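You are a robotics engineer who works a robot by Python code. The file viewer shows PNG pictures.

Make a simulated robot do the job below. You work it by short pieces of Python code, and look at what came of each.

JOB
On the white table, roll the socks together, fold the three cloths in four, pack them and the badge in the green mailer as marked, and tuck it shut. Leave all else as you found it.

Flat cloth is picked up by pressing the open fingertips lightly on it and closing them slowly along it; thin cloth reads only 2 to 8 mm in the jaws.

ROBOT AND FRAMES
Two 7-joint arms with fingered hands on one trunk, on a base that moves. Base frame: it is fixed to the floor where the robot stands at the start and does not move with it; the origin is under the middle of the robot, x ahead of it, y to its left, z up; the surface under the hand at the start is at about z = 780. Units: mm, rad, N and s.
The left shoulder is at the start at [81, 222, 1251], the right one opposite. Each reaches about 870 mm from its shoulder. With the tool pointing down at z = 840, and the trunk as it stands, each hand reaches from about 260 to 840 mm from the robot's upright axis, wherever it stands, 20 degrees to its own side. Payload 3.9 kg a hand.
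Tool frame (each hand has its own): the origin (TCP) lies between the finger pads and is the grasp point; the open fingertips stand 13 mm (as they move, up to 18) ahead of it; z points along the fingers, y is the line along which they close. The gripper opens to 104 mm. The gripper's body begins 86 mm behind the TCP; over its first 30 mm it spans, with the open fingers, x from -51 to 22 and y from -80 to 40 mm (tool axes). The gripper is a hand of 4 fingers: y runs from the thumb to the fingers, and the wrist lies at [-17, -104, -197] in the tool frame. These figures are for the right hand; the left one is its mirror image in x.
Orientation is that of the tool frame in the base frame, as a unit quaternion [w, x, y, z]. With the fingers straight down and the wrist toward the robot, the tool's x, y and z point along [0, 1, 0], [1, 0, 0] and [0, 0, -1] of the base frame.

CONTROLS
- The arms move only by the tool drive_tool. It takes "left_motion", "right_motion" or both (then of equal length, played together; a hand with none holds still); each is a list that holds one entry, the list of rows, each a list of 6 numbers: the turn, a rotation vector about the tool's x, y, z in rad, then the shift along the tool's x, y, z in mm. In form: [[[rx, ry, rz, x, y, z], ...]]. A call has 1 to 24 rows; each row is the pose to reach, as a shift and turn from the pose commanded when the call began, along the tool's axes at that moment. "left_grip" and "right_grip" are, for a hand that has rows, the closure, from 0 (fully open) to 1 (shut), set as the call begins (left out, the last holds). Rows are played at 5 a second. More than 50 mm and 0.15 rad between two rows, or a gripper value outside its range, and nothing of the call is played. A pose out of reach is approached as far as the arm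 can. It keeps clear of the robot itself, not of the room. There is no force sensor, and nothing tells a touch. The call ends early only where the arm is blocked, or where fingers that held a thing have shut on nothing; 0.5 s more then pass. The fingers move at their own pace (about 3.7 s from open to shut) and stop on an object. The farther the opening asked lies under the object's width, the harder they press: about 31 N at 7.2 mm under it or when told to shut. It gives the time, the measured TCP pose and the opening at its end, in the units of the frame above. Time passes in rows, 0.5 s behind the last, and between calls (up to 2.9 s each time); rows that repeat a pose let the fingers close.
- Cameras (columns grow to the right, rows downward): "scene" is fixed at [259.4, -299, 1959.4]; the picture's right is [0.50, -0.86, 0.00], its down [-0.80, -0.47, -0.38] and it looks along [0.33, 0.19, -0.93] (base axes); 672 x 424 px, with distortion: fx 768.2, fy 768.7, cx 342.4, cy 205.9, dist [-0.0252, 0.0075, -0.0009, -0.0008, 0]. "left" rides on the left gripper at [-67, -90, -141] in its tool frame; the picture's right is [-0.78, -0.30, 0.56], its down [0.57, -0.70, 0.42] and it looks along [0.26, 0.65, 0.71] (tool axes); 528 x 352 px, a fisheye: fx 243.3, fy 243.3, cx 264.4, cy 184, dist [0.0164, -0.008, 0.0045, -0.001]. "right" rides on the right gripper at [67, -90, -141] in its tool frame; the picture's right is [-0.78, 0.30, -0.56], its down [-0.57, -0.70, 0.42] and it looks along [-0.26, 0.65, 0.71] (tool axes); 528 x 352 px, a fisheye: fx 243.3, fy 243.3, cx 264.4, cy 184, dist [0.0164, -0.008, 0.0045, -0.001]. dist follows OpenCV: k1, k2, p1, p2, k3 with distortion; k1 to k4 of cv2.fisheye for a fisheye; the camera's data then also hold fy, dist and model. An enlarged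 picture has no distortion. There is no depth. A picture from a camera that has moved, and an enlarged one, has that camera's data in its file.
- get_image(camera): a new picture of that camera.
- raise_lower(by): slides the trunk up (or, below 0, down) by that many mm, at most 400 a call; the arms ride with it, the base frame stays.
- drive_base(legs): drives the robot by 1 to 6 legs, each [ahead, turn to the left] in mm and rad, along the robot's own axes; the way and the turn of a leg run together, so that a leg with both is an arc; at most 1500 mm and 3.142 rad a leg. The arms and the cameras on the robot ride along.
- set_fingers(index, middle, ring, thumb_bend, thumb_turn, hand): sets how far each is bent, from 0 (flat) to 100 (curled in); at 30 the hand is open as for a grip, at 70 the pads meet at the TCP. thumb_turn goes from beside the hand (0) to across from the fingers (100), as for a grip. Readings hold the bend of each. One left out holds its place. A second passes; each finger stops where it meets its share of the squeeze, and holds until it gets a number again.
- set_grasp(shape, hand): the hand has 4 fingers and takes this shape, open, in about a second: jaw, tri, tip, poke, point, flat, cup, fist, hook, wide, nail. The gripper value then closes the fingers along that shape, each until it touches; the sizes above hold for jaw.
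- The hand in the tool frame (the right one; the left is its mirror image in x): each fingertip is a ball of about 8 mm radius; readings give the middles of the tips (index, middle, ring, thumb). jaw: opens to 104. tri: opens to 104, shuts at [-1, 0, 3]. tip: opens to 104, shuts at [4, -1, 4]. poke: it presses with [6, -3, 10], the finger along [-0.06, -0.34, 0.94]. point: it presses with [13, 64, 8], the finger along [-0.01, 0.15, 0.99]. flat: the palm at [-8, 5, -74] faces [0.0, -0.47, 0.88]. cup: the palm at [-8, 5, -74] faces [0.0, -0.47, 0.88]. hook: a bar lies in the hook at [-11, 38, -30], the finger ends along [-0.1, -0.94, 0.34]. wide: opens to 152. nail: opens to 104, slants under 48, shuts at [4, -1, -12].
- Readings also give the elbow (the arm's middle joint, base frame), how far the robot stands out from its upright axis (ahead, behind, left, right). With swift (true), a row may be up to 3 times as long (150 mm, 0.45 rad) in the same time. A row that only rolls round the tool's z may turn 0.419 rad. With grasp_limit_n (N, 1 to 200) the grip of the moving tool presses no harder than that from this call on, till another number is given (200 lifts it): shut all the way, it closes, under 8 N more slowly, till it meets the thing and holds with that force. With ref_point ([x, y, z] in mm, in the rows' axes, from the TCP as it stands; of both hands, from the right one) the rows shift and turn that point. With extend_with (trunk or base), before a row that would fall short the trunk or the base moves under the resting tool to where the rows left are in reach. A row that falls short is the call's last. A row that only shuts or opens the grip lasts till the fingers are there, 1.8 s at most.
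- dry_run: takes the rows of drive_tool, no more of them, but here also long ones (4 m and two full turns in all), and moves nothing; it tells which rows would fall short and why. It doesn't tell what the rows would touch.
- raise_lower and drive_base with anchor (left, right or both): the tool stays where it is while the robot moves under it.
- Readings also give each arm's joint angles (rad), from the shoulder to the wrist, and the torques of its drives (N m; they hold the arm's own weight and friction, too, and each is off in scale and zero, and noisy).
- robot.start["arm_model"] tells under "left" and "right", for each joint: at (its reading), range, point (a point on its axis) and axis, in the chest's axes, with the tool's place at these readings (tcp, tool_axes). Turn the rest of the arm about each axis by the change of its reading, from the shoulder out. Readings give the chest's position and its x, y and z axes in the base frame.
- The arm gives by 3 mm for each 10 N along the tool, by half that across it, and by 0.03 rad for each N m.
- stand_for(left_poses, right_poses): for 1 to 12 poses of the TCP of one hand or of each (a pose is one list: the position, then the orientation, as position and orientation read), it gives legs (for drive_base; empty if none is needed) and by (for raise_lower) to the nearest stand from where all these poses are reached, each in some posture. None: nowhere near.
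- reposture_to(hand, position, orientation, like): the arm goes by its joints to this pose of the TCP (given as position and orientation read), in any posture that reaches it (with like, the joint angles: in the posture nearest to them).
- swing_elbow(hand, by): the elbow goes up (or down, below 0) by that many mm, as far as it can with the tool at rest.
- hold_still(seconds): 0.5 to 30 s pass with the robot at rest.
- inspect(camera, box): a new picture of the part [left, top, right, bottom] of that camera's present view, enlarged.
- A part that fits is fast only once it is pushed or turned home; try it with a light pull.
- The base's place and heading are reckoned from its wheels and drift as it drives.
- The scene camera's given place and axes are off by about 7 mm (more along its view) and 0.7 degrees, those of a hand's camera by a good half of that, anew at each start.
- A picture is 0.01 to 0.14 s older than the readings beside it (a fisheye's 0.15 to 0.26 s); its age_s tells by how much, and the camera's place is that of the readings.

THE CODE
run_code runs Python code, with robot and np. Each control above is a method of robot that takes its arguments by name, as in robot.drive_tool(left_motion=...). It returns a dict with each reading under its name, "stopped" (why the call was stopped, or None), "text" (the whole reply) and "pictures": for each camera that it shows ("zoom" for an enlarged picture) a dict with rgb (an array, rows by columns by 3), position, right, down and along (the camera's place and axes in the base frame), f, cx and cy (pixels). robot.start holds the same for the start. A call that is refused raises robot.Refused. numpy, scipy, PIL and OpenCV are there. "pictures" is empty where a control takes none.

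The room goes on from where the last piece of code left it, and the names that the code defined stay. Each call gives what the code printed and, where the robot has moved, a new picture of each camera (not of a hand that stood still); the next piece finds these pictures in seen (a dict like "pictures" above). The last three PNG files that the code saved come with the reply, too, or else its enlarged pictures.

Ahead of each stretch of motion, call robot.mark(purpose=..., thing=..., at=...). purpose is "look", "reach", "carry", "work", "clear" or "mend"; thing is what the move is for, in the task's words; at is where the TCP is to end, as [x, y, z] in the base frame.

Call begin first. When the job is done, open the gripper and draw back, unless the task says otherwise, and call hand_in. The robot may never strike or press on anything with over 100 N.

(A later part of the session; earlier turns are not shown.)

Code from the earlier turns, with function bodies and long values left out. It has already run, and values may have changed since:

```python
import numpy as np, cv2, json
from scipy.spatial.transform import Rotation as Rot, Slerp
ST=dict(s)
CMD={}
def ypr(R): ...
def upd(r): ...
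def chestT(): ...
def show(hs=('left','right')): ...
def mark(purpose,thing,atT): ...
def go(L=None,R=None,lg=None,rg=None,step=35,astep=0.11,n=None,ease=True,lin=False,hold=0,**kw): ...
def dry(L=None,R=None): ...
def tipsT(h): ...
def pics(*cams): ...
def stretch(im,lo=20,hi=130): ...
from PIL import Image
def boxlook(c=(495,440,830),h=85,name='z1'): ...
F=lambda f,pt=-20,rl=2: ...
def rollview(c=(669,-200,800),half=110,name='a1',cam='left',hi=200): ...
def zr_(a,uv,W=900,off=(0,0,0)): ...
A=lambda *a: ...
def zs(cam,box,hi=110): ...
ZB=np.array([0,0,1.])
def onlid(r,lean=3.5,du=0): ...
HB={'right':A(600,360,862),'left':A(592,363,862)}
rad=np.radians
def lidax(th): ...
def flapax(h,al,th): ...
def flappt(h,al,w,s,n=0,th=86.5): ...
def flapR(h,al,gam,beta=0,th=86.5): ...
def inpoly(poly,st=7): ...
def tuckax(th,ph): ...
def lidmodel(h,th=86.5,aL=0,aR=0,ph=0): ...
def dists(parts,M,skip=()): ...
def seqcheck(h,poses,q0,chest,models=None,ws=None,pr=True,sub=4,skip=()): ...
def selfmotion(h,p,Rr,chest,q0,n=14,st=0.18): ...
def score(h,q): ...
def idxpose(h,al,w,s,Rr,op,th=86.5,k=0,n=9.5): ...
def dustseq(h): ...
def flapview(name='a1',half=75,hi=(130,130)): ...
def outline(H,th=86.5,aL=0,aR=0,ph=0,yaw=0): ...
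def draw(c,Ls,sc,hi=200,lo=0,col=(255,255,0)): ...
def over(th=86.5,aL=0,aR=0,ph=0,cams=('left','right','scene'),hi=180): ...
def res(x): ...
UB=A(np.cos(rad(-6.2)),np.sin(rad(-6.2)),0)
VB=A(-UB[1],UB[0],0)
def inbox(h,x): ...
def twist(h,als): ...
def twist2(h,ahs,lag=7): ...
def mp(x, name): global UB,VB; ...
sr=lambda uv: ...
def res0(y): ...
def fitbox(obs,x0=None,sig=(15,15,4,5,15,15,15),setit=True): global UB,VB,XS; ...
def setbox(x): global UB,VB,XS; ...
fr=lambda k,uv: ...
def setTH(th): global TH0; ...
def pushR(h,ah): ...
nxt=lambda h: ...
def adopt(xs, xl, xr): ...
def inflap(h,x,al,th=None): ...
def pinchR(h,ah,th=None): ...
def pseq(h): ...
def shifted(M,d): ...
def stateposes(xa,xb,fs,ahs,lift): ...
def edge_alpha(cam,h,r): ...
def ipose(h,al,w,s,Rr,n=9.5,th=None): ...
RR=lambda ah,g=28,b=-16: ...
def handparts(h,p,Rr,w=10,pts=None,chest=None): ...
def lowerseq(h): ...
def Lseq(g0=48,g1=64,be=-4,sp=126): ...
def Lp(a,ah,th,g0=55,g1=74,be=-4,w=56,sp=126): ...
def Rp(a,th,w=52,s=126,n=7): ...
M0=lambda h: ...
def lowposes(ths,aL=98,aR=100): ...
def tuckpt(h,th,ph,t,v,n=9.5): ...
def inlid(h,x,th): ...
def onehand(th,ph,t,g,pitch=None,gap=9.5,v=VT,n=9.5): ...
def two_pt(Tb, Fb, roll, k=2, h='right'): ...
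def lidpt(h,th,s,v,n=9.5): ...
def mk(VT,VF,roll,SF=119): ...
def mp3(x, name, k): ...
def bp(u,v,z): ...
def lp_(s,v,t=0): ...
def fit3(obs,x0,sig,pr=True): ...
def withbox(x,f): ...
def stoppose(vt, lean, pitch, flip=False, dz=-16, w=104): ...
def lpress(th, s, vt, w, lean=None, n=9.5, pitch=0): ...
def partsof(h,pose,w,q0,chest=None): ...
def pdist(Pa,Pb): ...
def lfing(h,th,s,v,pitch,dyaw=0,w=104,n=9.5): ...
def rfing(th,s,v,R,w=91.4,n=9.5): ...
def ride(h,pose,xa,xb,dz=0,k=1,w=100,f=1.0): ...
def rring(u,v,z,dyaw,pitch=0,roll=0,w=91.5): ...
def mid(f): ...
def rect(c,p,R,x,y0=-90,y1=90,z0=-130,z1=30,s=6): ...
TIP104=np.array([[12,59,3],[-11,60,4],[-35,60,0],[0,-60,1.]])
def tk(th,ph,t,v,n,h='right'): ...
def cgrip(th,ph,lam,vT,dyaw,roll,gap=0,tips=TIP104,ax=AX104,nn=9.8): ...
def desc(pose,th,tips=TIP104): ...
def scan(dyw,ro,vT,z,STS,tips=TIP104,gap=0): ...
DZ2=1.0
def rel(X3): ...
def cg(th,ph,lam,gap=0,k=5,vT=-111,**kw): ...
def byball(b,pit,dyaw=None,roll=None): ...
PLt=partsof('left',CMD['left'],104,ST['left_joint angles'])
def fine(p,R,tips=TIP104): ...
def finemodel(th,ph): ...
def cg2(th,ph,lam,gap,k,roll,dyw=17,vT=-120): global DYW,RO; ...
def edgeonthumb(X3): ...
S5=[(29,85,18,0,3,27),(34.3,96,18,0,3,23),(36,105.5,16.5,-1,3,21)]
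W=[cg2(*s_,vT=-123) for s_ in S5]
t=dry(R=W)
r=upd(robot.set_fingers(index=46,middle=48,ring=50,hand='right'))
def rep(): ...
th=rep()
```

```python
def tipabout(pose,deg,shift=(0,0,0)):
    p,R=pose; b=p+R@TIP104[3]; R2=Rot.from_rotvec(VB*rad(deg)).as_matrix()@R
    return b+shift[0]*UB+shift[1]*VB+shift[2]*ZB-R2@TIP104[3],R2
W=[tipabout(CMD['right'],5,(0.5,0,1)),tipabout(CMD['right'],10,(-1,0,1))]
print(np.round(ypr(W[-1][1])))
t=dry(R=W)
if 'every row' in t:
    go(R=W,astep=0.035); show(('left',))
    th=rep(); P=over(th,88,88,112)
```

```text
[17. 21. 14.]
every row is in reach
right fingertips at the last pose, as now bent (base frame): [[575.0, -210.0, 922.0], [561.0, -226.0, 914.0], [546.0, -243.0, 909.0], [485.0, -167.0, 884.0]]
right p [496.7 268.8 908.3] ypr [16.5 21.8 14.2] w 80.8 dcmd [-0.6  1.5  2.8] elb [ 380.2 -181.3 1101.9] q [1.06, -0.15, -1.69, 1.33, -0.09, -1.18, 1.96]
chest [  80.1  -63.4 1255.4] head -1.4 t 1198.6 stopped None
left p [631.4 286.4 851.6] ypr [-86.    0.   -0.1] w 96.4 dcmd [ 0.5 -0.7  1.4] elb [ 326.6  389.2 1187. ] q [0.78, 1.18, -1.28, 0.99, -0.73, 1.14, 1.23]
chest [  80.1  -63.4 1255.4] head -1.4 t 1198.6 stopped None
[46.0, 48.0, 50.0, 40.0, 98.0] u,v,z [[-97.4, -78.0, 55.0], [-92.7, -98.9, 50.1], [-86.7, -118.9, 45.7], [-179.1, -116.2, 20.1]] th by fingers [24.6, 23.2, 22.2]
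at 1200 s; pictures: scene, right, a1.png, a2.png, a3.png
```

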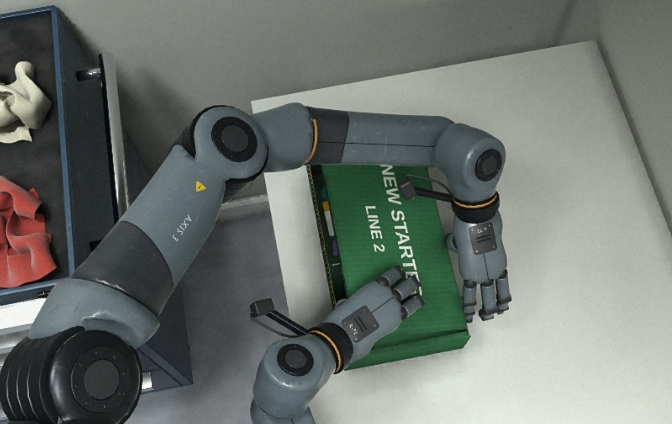

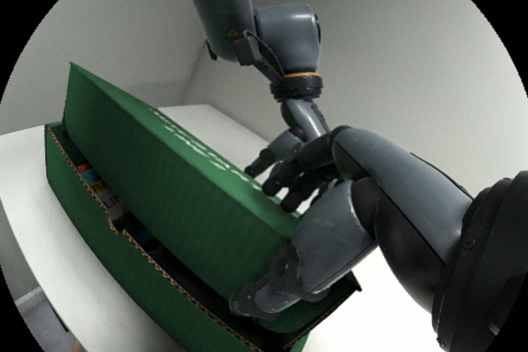

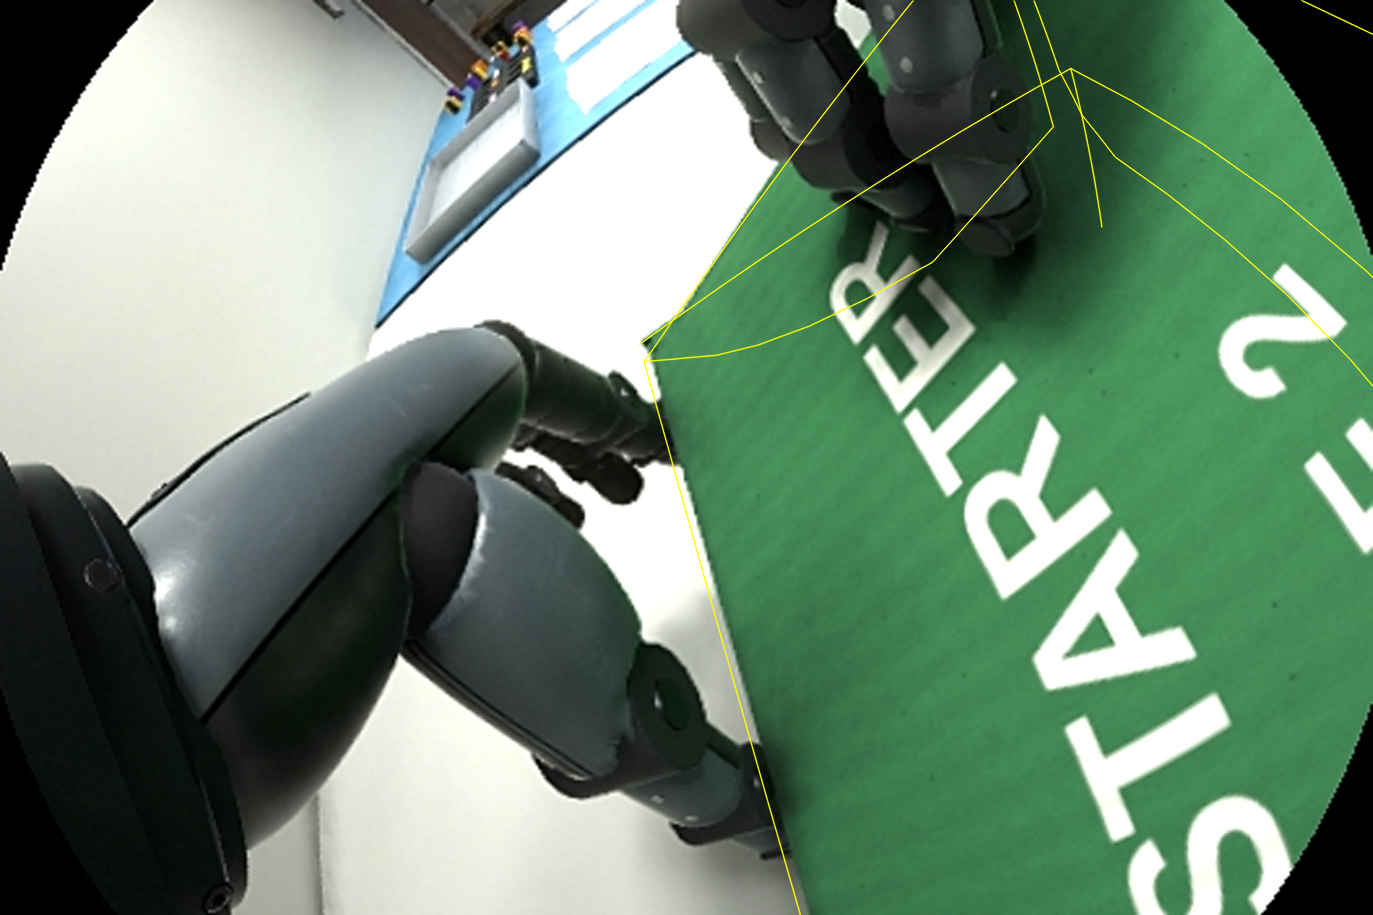

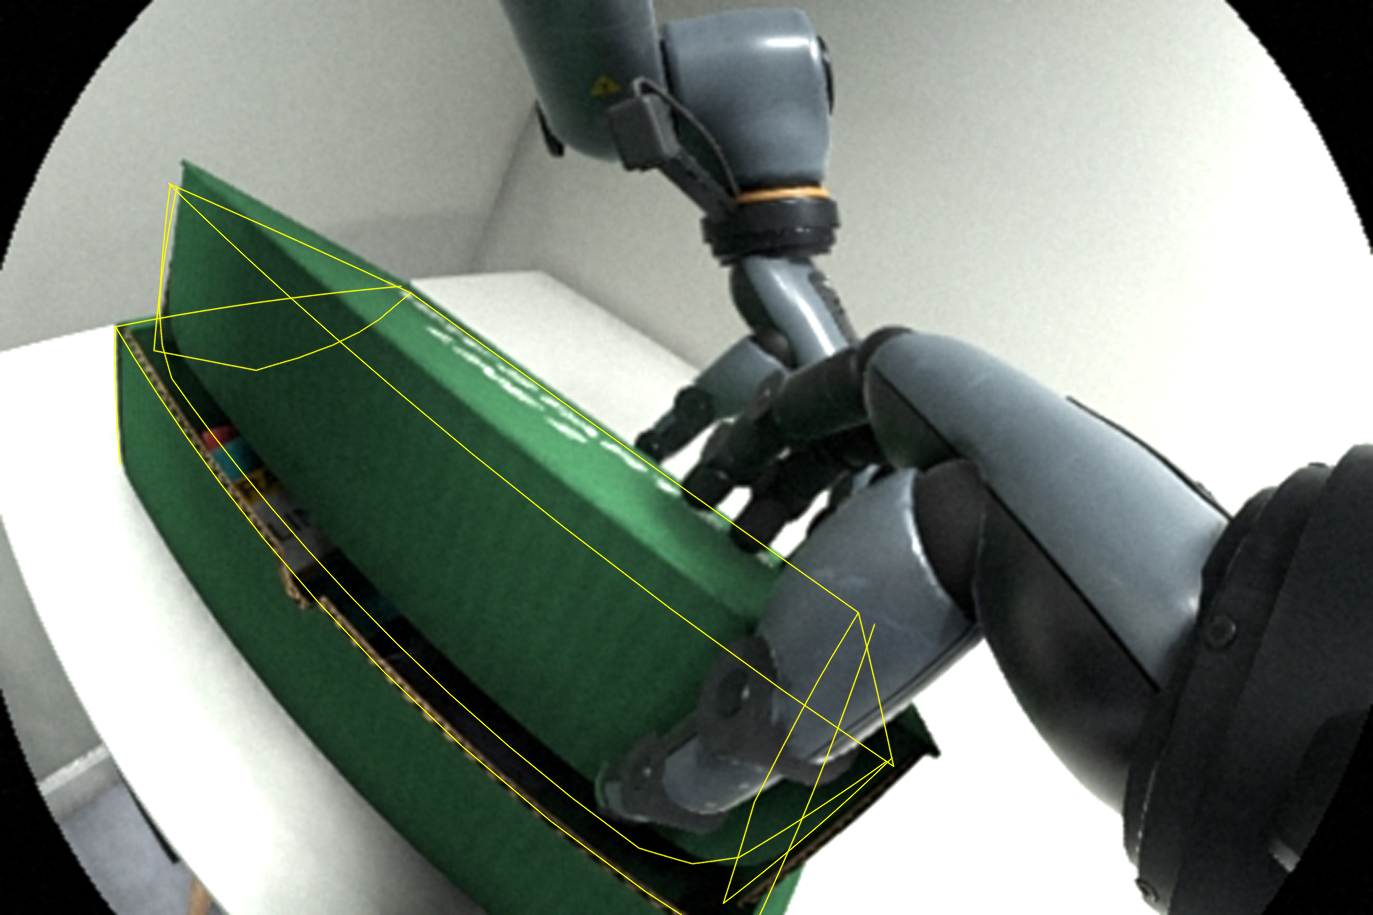

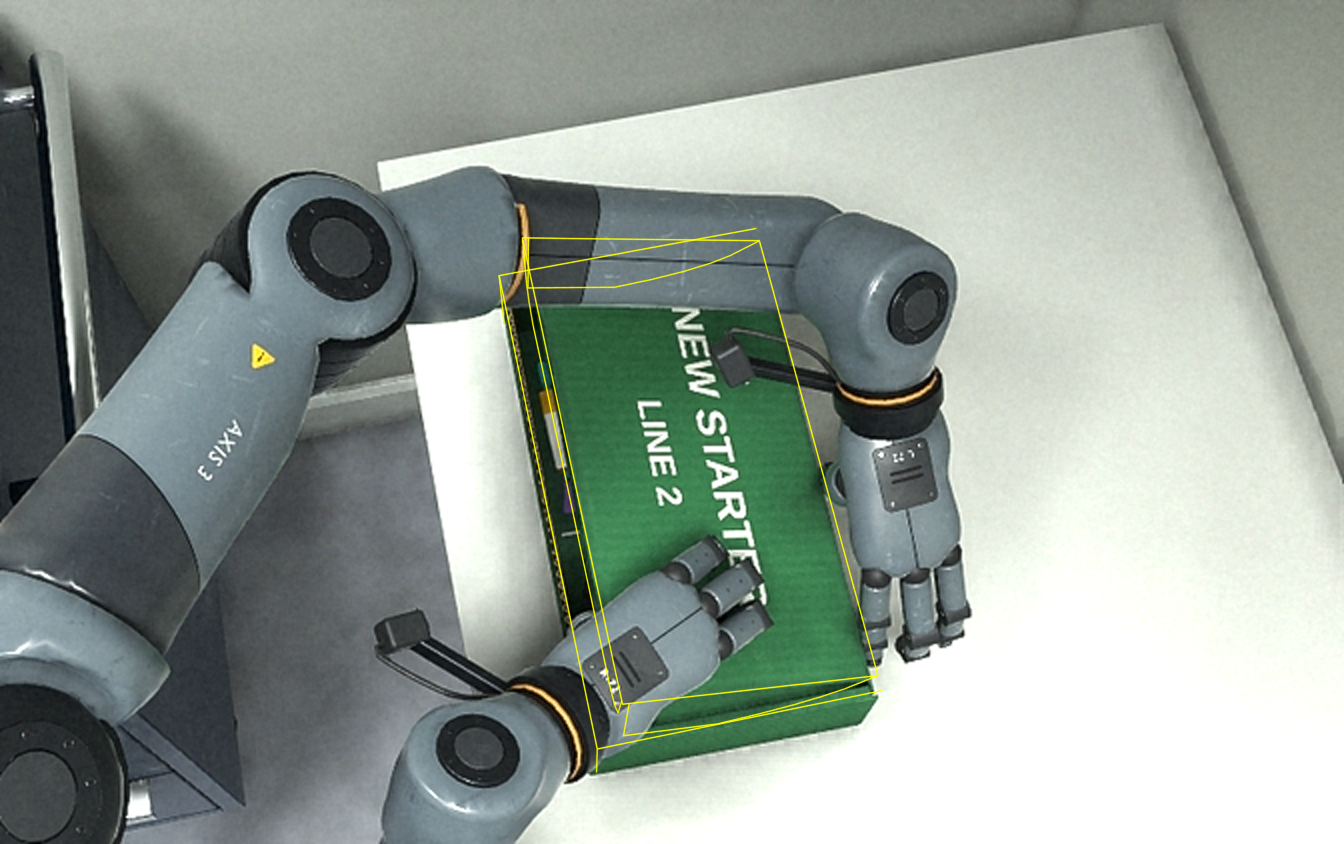

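```python
W=[tipabout(CMD['right'],4.5,(-5,0,-1))]
t=dry(R=W)
if 'every row' in t:
    go(R=W,n=3); th=rep()
    P=pics('right'); Image.fromarray(cv2.resize(stretch(P['right']['rgb'],0,130),None,fx=2.4,fy=2.4,interpolation=cv2.INTER_CUBIC)).save('a1.png')
    z1=robot.inspect(camera='right',box=[20,90,130,200])['pictures']['zoom']
    Image.fromarray(cv2.resize(stretch(z1['rgb'],0,110),None,fx=1.8,fy=1.8,interpolation=cv2.INTER_CUBIC)).save('a2.png')
    os_=[('right','tip',fr('right',(400,625)))]
```

```text
every row is in reach
right fingertips at the last pose, as now bent (base frame): [[566.0, -205.0, 910.0], [554.0, -221.0, 904.0], [541.0, -238.0, 899.0], [483.0, -165.0, 883.0]]
right p [493.2 269.1 905.1] ypr [16.1 18.1 15.4] w 81.4 dcmd [-0.7  1.7  4.9] elb [ 388.  -180.  1112.9] q [1.11, -0.14, -1.7, 1.35, 0.01, -1.16, 1.99]
chest [  79.8  -63.6 1255.3] head -1.4 t 1203.8 stopped None
[46.0, 48.0, 49.0, 40.0, 98.0] u,v,z [[-100.1, -77.8, 49.7], [-95.7, -98.7, 44.5], [-89.5, -118.5, 41.6], [-184.0, -116.0, 20.3]] th by fingers [21.5, 19.8, 19.4]
at 1205 s; pictures: scene, right, a1.png, a2.png
```

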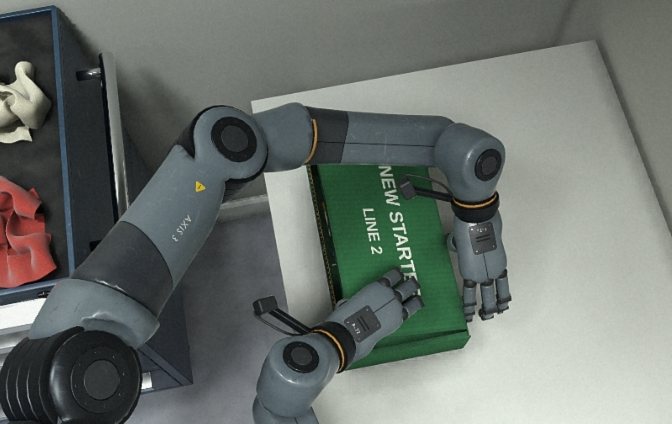

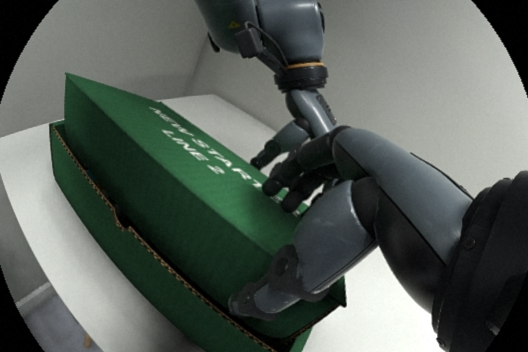

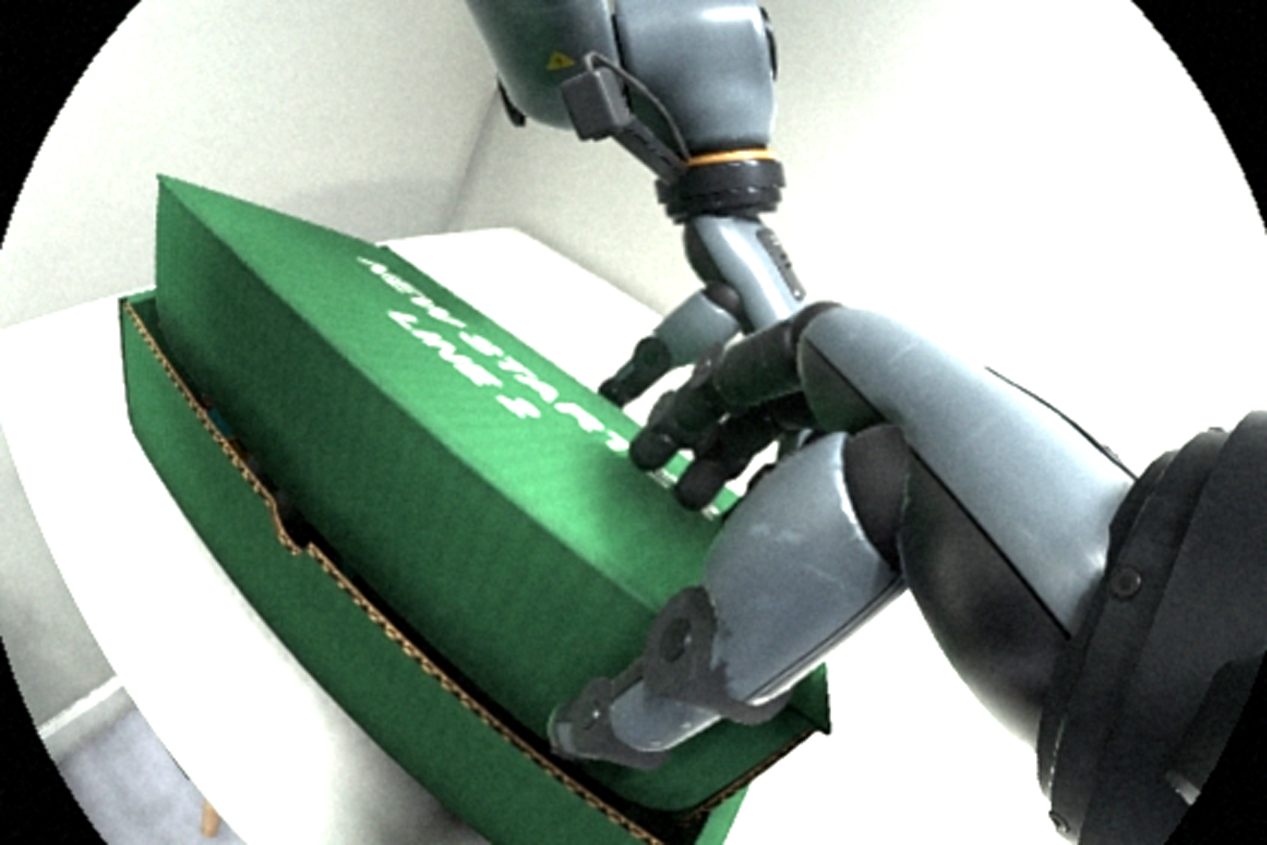

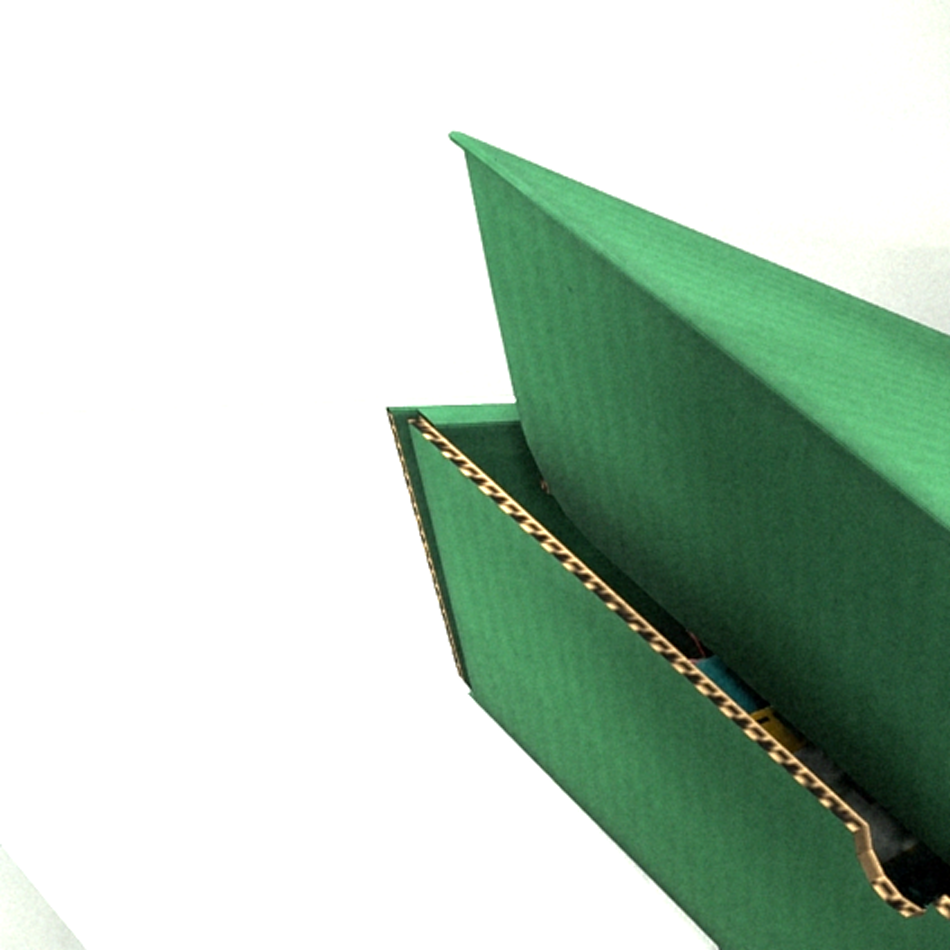

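```python
f24=lambda uv: fr('right',np.array(uv)*2.6/2.4)
def tri_line(ray,u=None,z=None):
    # where the ray crosses the plane u=const (or z=const) of the box: u,v,z
    p,d=ray; H=HB['right']; k=(u-(p-H)@UB)/(d@UB) if u is not None else (z-(p-H)[2])/d[2]; q=p+k*d-H; return np.round([q@UB,q@VB,q[2]],1)
print('cam',np.round([(f24((500,500))[0]-HB['right'])@UB,(f24((500,500))[0]-HB['right'])[2]]))
for nm,uv in(('walltop',(450,683)),('walltop',(200,412)),('walltop',(600,805))): print(nm,[tri_line(f24(uv),u=u_) for u_ in(-188,-186,-184)])
for nm,uv in(('tip',(450,662)),('tip',(300,505)),('tip',(660,807))): print(nm,[tri_line(f24(uv),u=u_) for u_ in(-180,-177,-174,-171)])
for nm,uv in(('crease',(450,455)),('crease',(600,572)),('crease',(161,176))): print(nm,[tri_line(f24(uv),u=u_) for u_ in(-174,-171,-168)])
z1=robot.inspect(camera='right',box=[220,250,360,352])['pictures']['zoom']
Image.fromarray(cv2.resize(stretch(z1['rgb'],0,80),None,fx=2,fy=2,interpolation=cv2.INTER_CUBIC)).save('a1.png')
z1=robot.inspect(camera='scene',box=[295,150,365,210])['pictures']['zoom']
Image.fromarray(cv2.resize(stretch(z1['rgb'],0,110),None,fx=1.8,fy=1.8,interpolation=cv2.INTER_CUBIC)).save('a2.png')
```

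```text
cam [-268.  158.]
walltop [array([-188. ,  -82.2,    5.7]), array([-186. ,  -81.4,    1.9]), array([-184. ,  -80.5,   -1.9])]
walltop [array([-188. ,   55.3,    8.4]), array([-186. ,   59.6,    4.7]), array([-184. ,   63.9,    1. ])]
walltop [array([-188. , -137.1,    3.3]), array([-186. , -137.6,   -0.6]), array([-184. , -138.2,   -4.4])]
tip [array([-180. ,  -76.4,    1.1]), array([-177. ,  -75.1,   -4.3]), array([-174. ,  -73.8,   -9.6]), array([-171. ,  -72.5,  -15. ])]
tip [array([-180. ,   -3.6,    6.4]), array([-177. ,    0.2,    1.2]), array([-174.,    4.,   -4.]), array([-171. ,    7.8,   -9.2])]
tip [array([-180. , -151.2,    8.2]), array([-177. , -152.5,    3.1]), array([-174. , -153.7,   -2. ]), array([-171. , -154.9,   -7.1])]
crease [array([-174. ,  -53.8,   65.3]), array([-171. ,  -51.8,   62.3]), array([-168. ,  -49.8,   59.4])]
crease [array([-174. , -100.2,   65.6]), array([-171. ,  -99.7,   62.7]), array([-168. ,  -99.3,   59.7])]
crease [array([-174. ,  140.1,   71.4]), array([-171. ,  148.3,   68.6]), array([-168. ,  156.4,   65.8])]
at 1206 s; pictures: a1.png, a2.png
```

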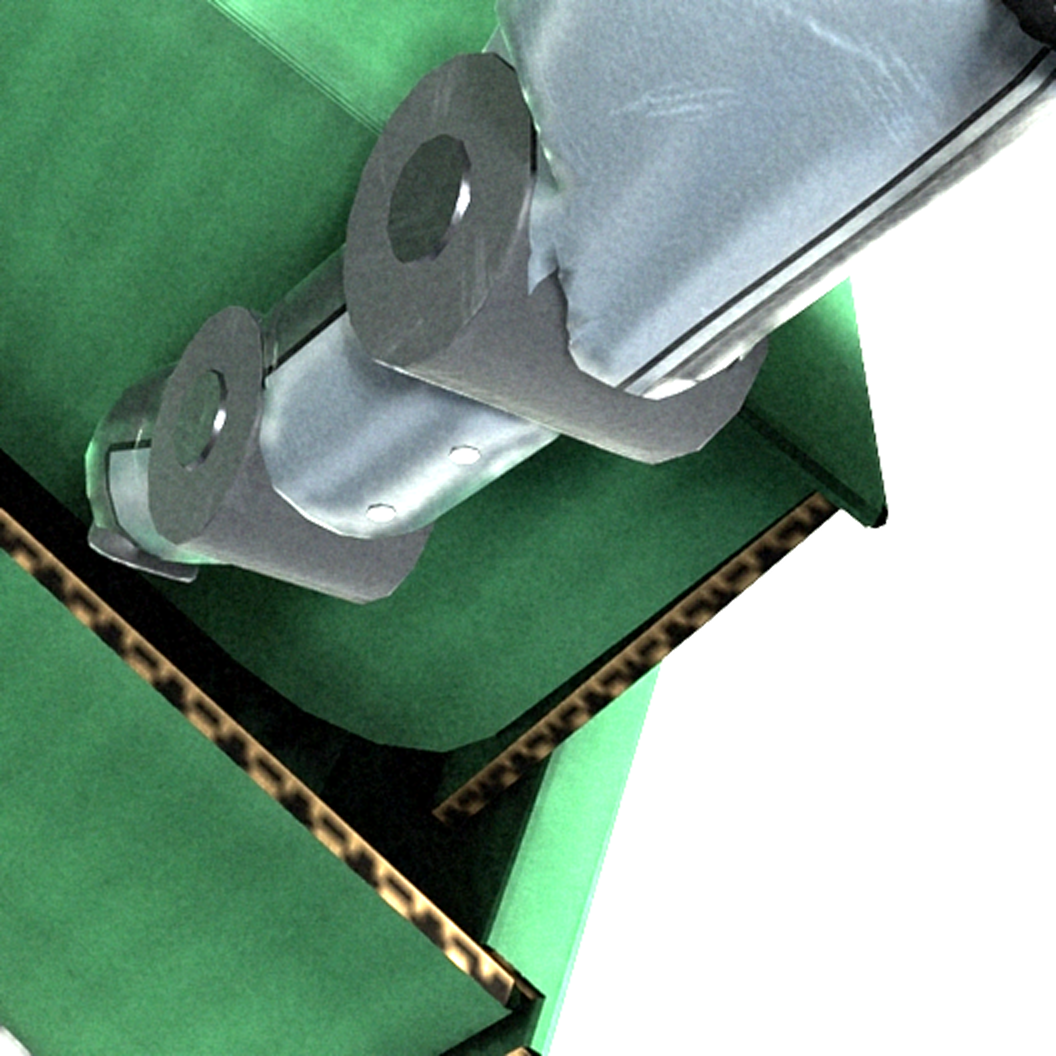

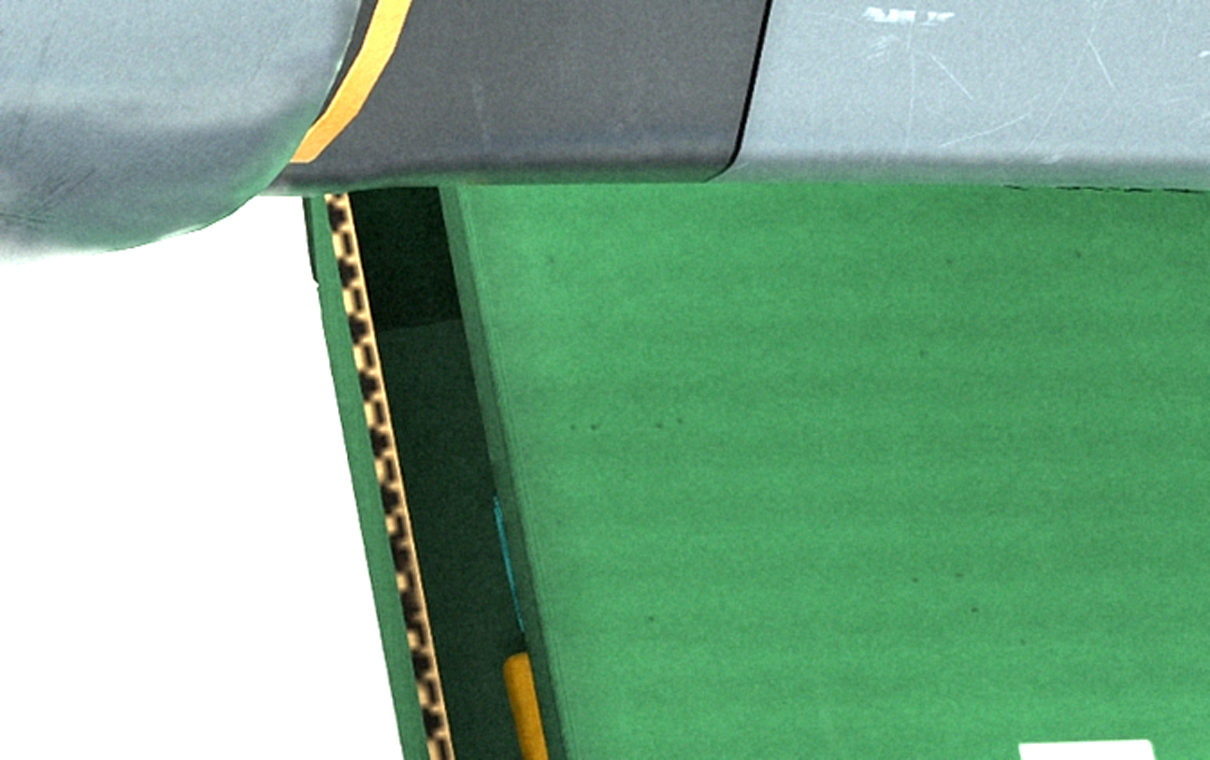

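```python
mark('clear','tuck flap of the green mailer',CMD['right'][0])
r=upd(robot.set_fingers(thumb_bend=12,hand='right')); print(r['stopped']); show(('right','left')); th=rep()
P=over(th,88,88,100)
print(((tipsT('right')-CMD['right'][0])@CMD['right'][1]).round(1).tolist())
```

```text
None
right p [494.1 269.2 902.2] ypr [16.1 17.  15.8] w 101.4 dcmd [0.2 1.9 2. ] elb [ 388.1 -181.4 1112.8] q [1.11, -0.14, -1.69, 1.35, 0.03, -1.15, 1.98]
left p [631.8 286.5 851.6] ypr [-86.    0.1  -0.1] w 99.3 dcmd [ 0.9 -0.6  1.4] elb [ 327.2  390.  1187.2] q [0.78, 1.18, -1.28, 0.99, -0.73, 1.14, 1.23]
chest [  80.6  -63.3 1255.2] head -1.4 t 1207.7 stopped None
[46.0, 48.0, 48.0, 3.0, 97.0] u,v,z [[-99.1, -77.6, 46.2], [-93.2, -97.8, 40.1], [-87.2, -119.4, 37.0], [-201.9, -125.7, 20.5]] th by fingers [20.0, 17.9, 17.3]
[[13.0, 40.3, 3.3], [-8.8, 38.1, 3.0], [-31.0, 36.3, -0.5], [1.2, -74.9, -8.0]]
at 1208 s; pictures: scene, right, left, a1.png, a2.png, a3.png
```

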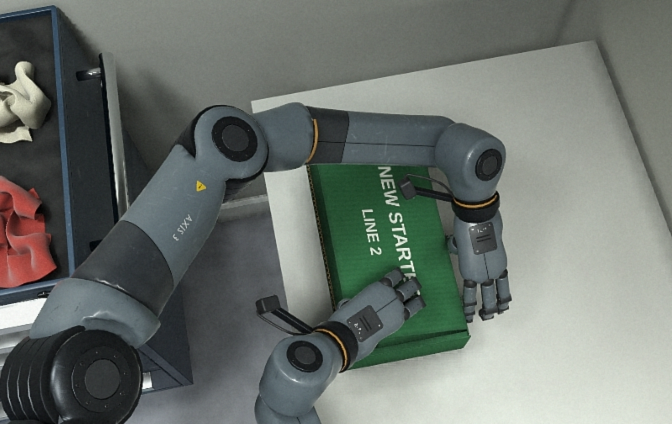

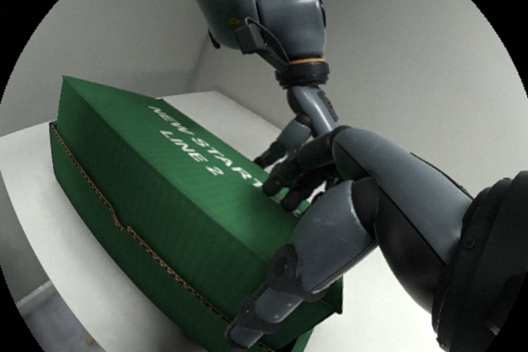

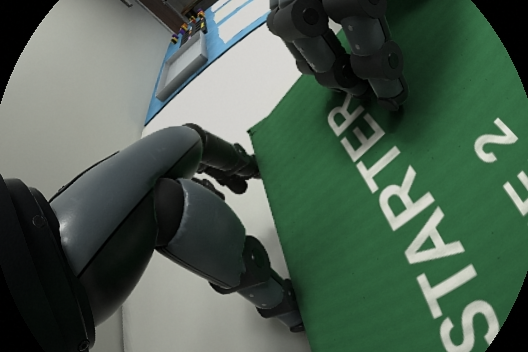

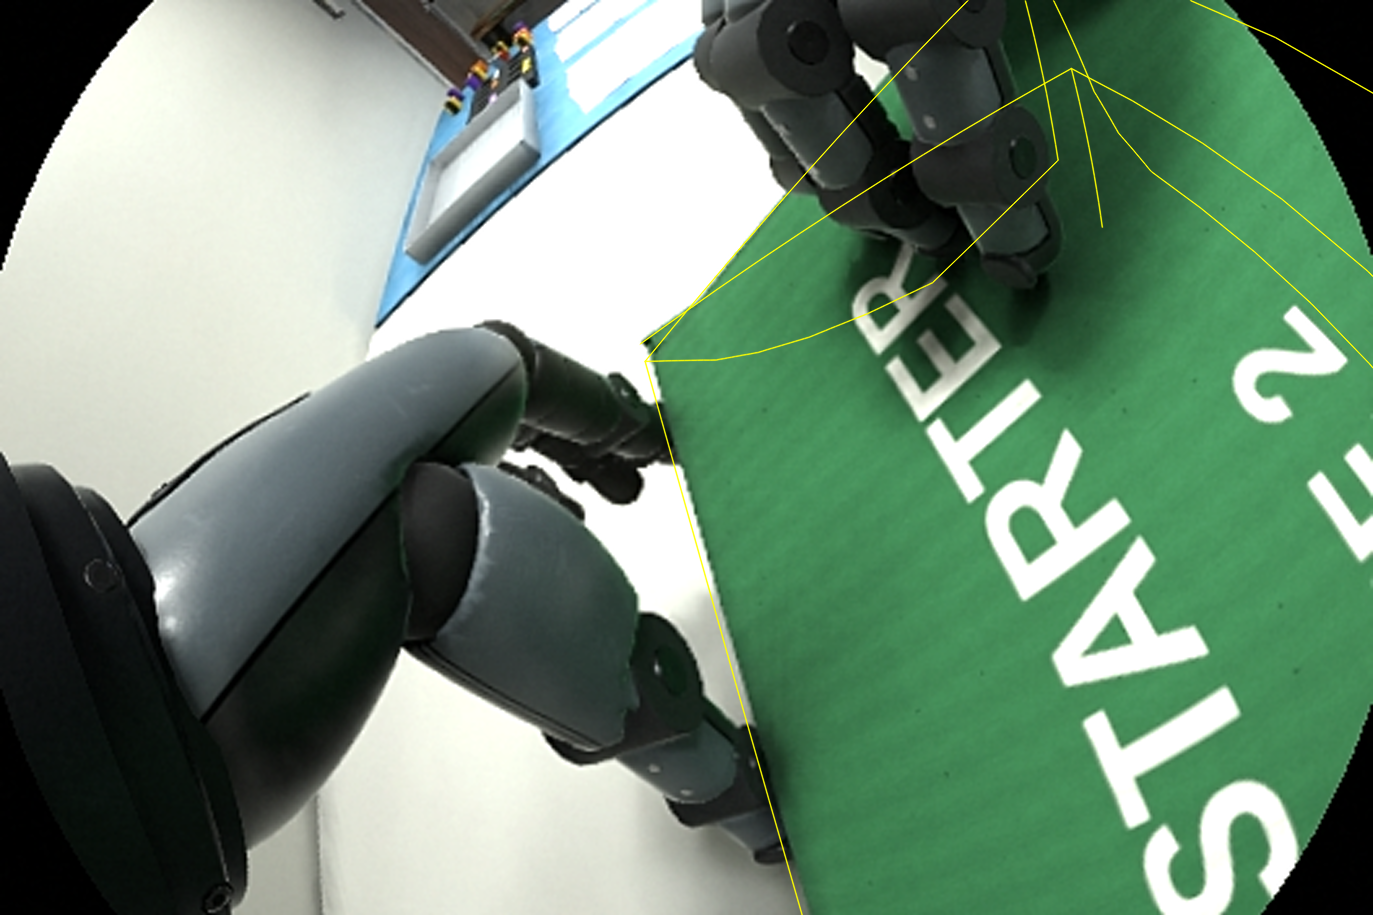

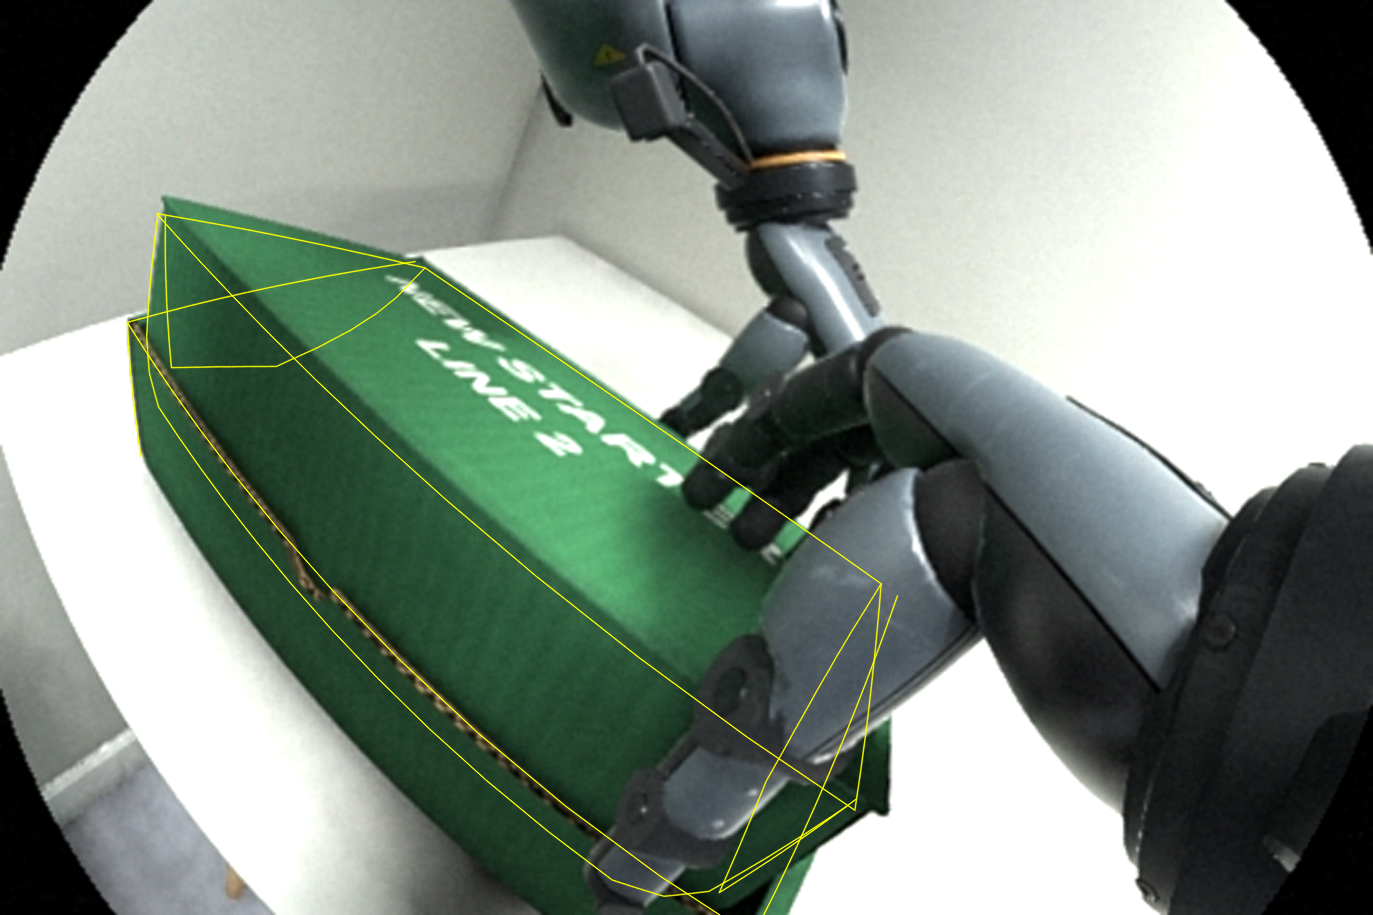

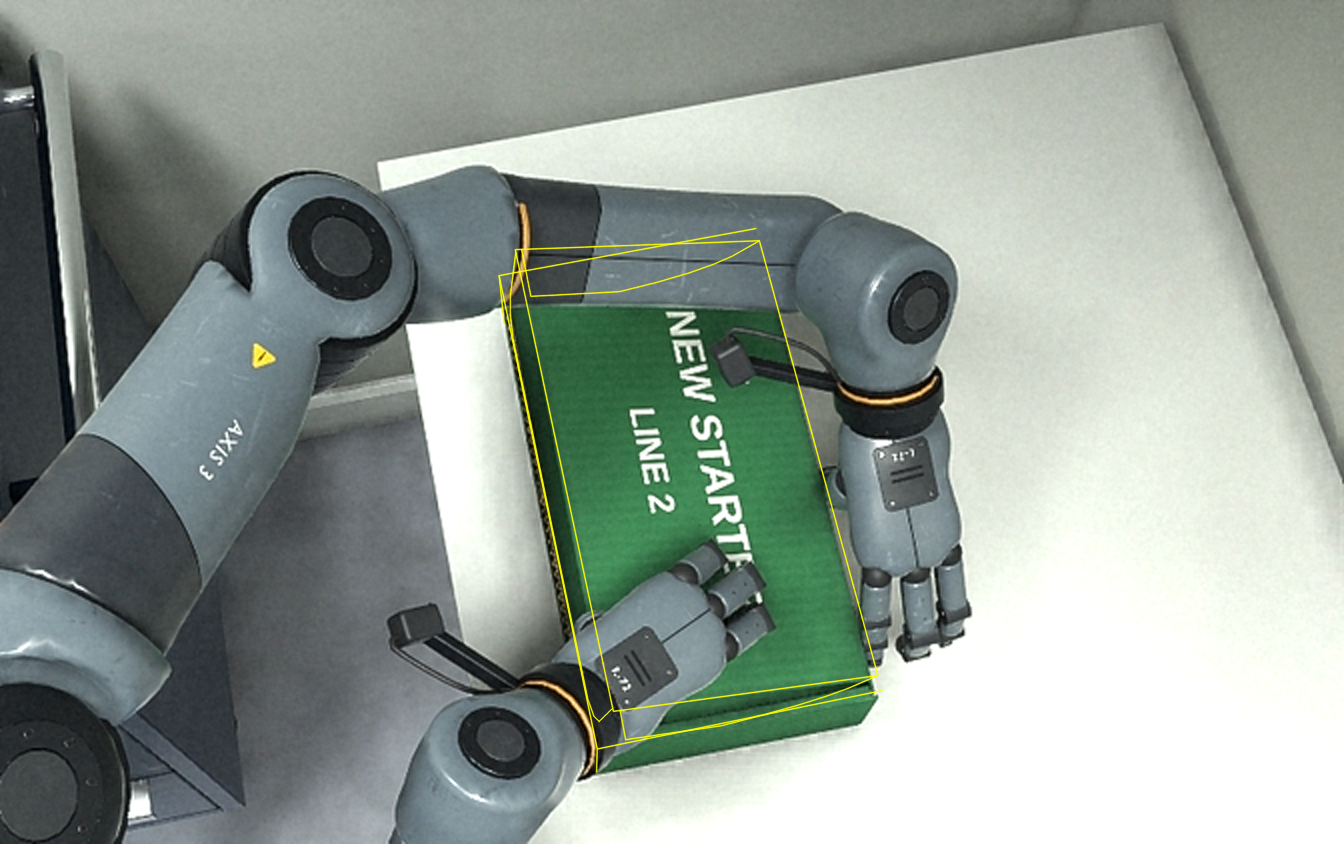

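```python
pR,RR_=CMD['right']
W=[(pR-9*UB+[0,0,-14],RR_)]
t=dry(R=W+[(pR-14*UB+[0,0,-29],RR_)])
if 'every row' in t:
    mark('work','lid of the green mailer',pR-14*UB+[0,0,-29])
    go(R=W,n=3); th=rep(); P=over(th,88,88,96,cams=('right',))
```

```text
every row is in reach
right fingertips at the last pose, as now bent (base frame): [[557.0, -194.0, 881.0], [546.0, -211.0, 875.0], [534.0, -229.0, 872.0], [455.0, -145.0, 856.0]]
right p [488.  268.4 887.2] ypr [16.2 17.  15.7] w 101.1 dcmd [3.  0.8 1. ] elb [ 382.2 -180.5 1106. ] q [1.08, -0.15, -1.72, 1.32, 0.0, -1.14, 2.0]
chest [  80.9  -63.4 1255.1] head -1.4 t 1208.8 stopped None
[46.0, 47.0, 47.0, 4.0, 98.0] u,v,z [[-105.3, -78.5, 31.1], [-99.3, -98.7, 25.1], [-91.2, -119.6, 22.8], [-207.6, -126.8, 3.7]] th by fingers [11.5, 8.9, 8.2]
at 1209 s; pictures: scene, right, left, a1.png
```

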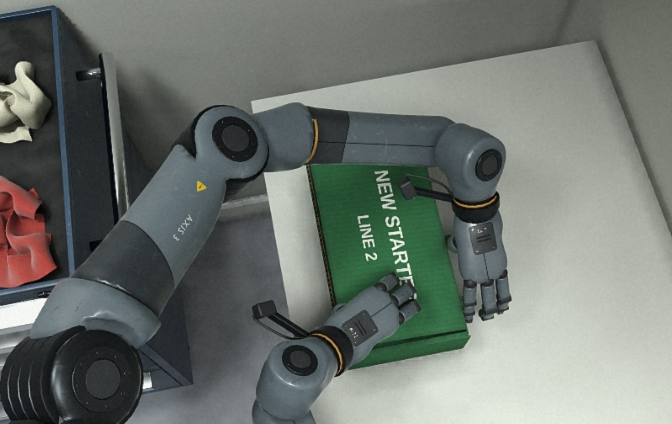

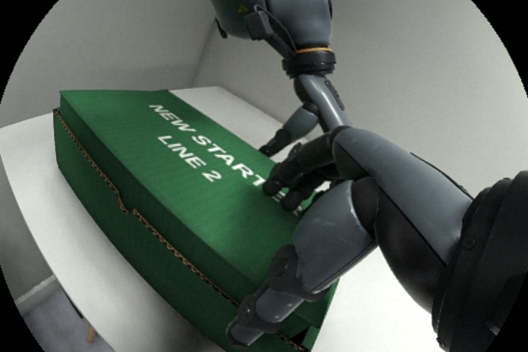

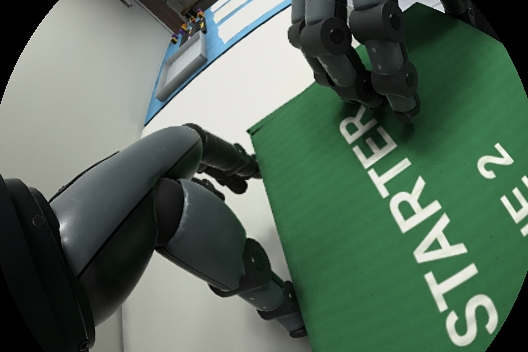

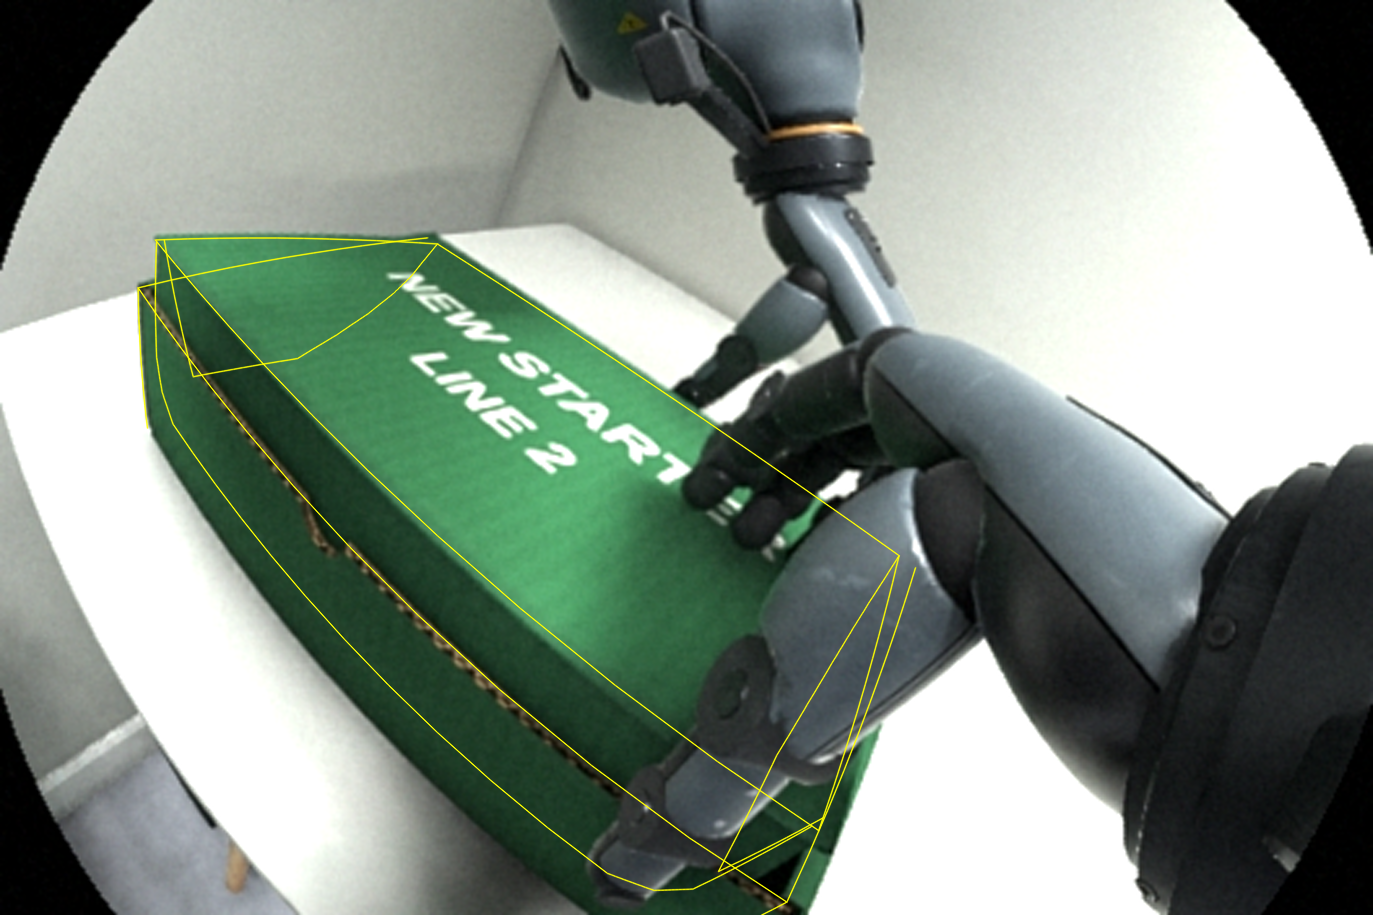

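```python
pR,RR_=CMD['right']
W=[(pR-2*UB+[0,0,-18],RR_)]
t=dry(R=W)
if 'every row' in t:
    go(R=W,n=4); th=rep(); P=over(0,88,88,90)
```

```text
every row is in reach
right fingertips at the last pose, as now bent (base frame): [[559.0, -196.0, 878.0], [548.0, -213.0, 872.0], [537.0, -232.0, 869.0], [457.0, -148.0, 851.0]]
right p [484.6 268.4 872. ] ypr [16.2 17.4 15.5] w 101.1 dcmd [1.6 0.7 3.8] elb [ 375.8 -177.5 1098.9] q [1.05, -0.17, -1.75, 1.28, -0.03, -1.12, 2.02]
chest [  80.3  -64.2 1255.3] head -1.4 t 1210.0 stopped None
[46.0, 47.0, 46.0, 4.0, 98.0] u,v,z [[-108.7, -78.7, 16.1], [-102.7, -98.9, 10.2], [-94.2, -118.9, 8.3], [-210.9, -126.9, -12.0]] th by fingers [3.5, 0.4, -0.8]
at 1210 s; pictures: scene, right, a1.png, a2.png, a3.png
```

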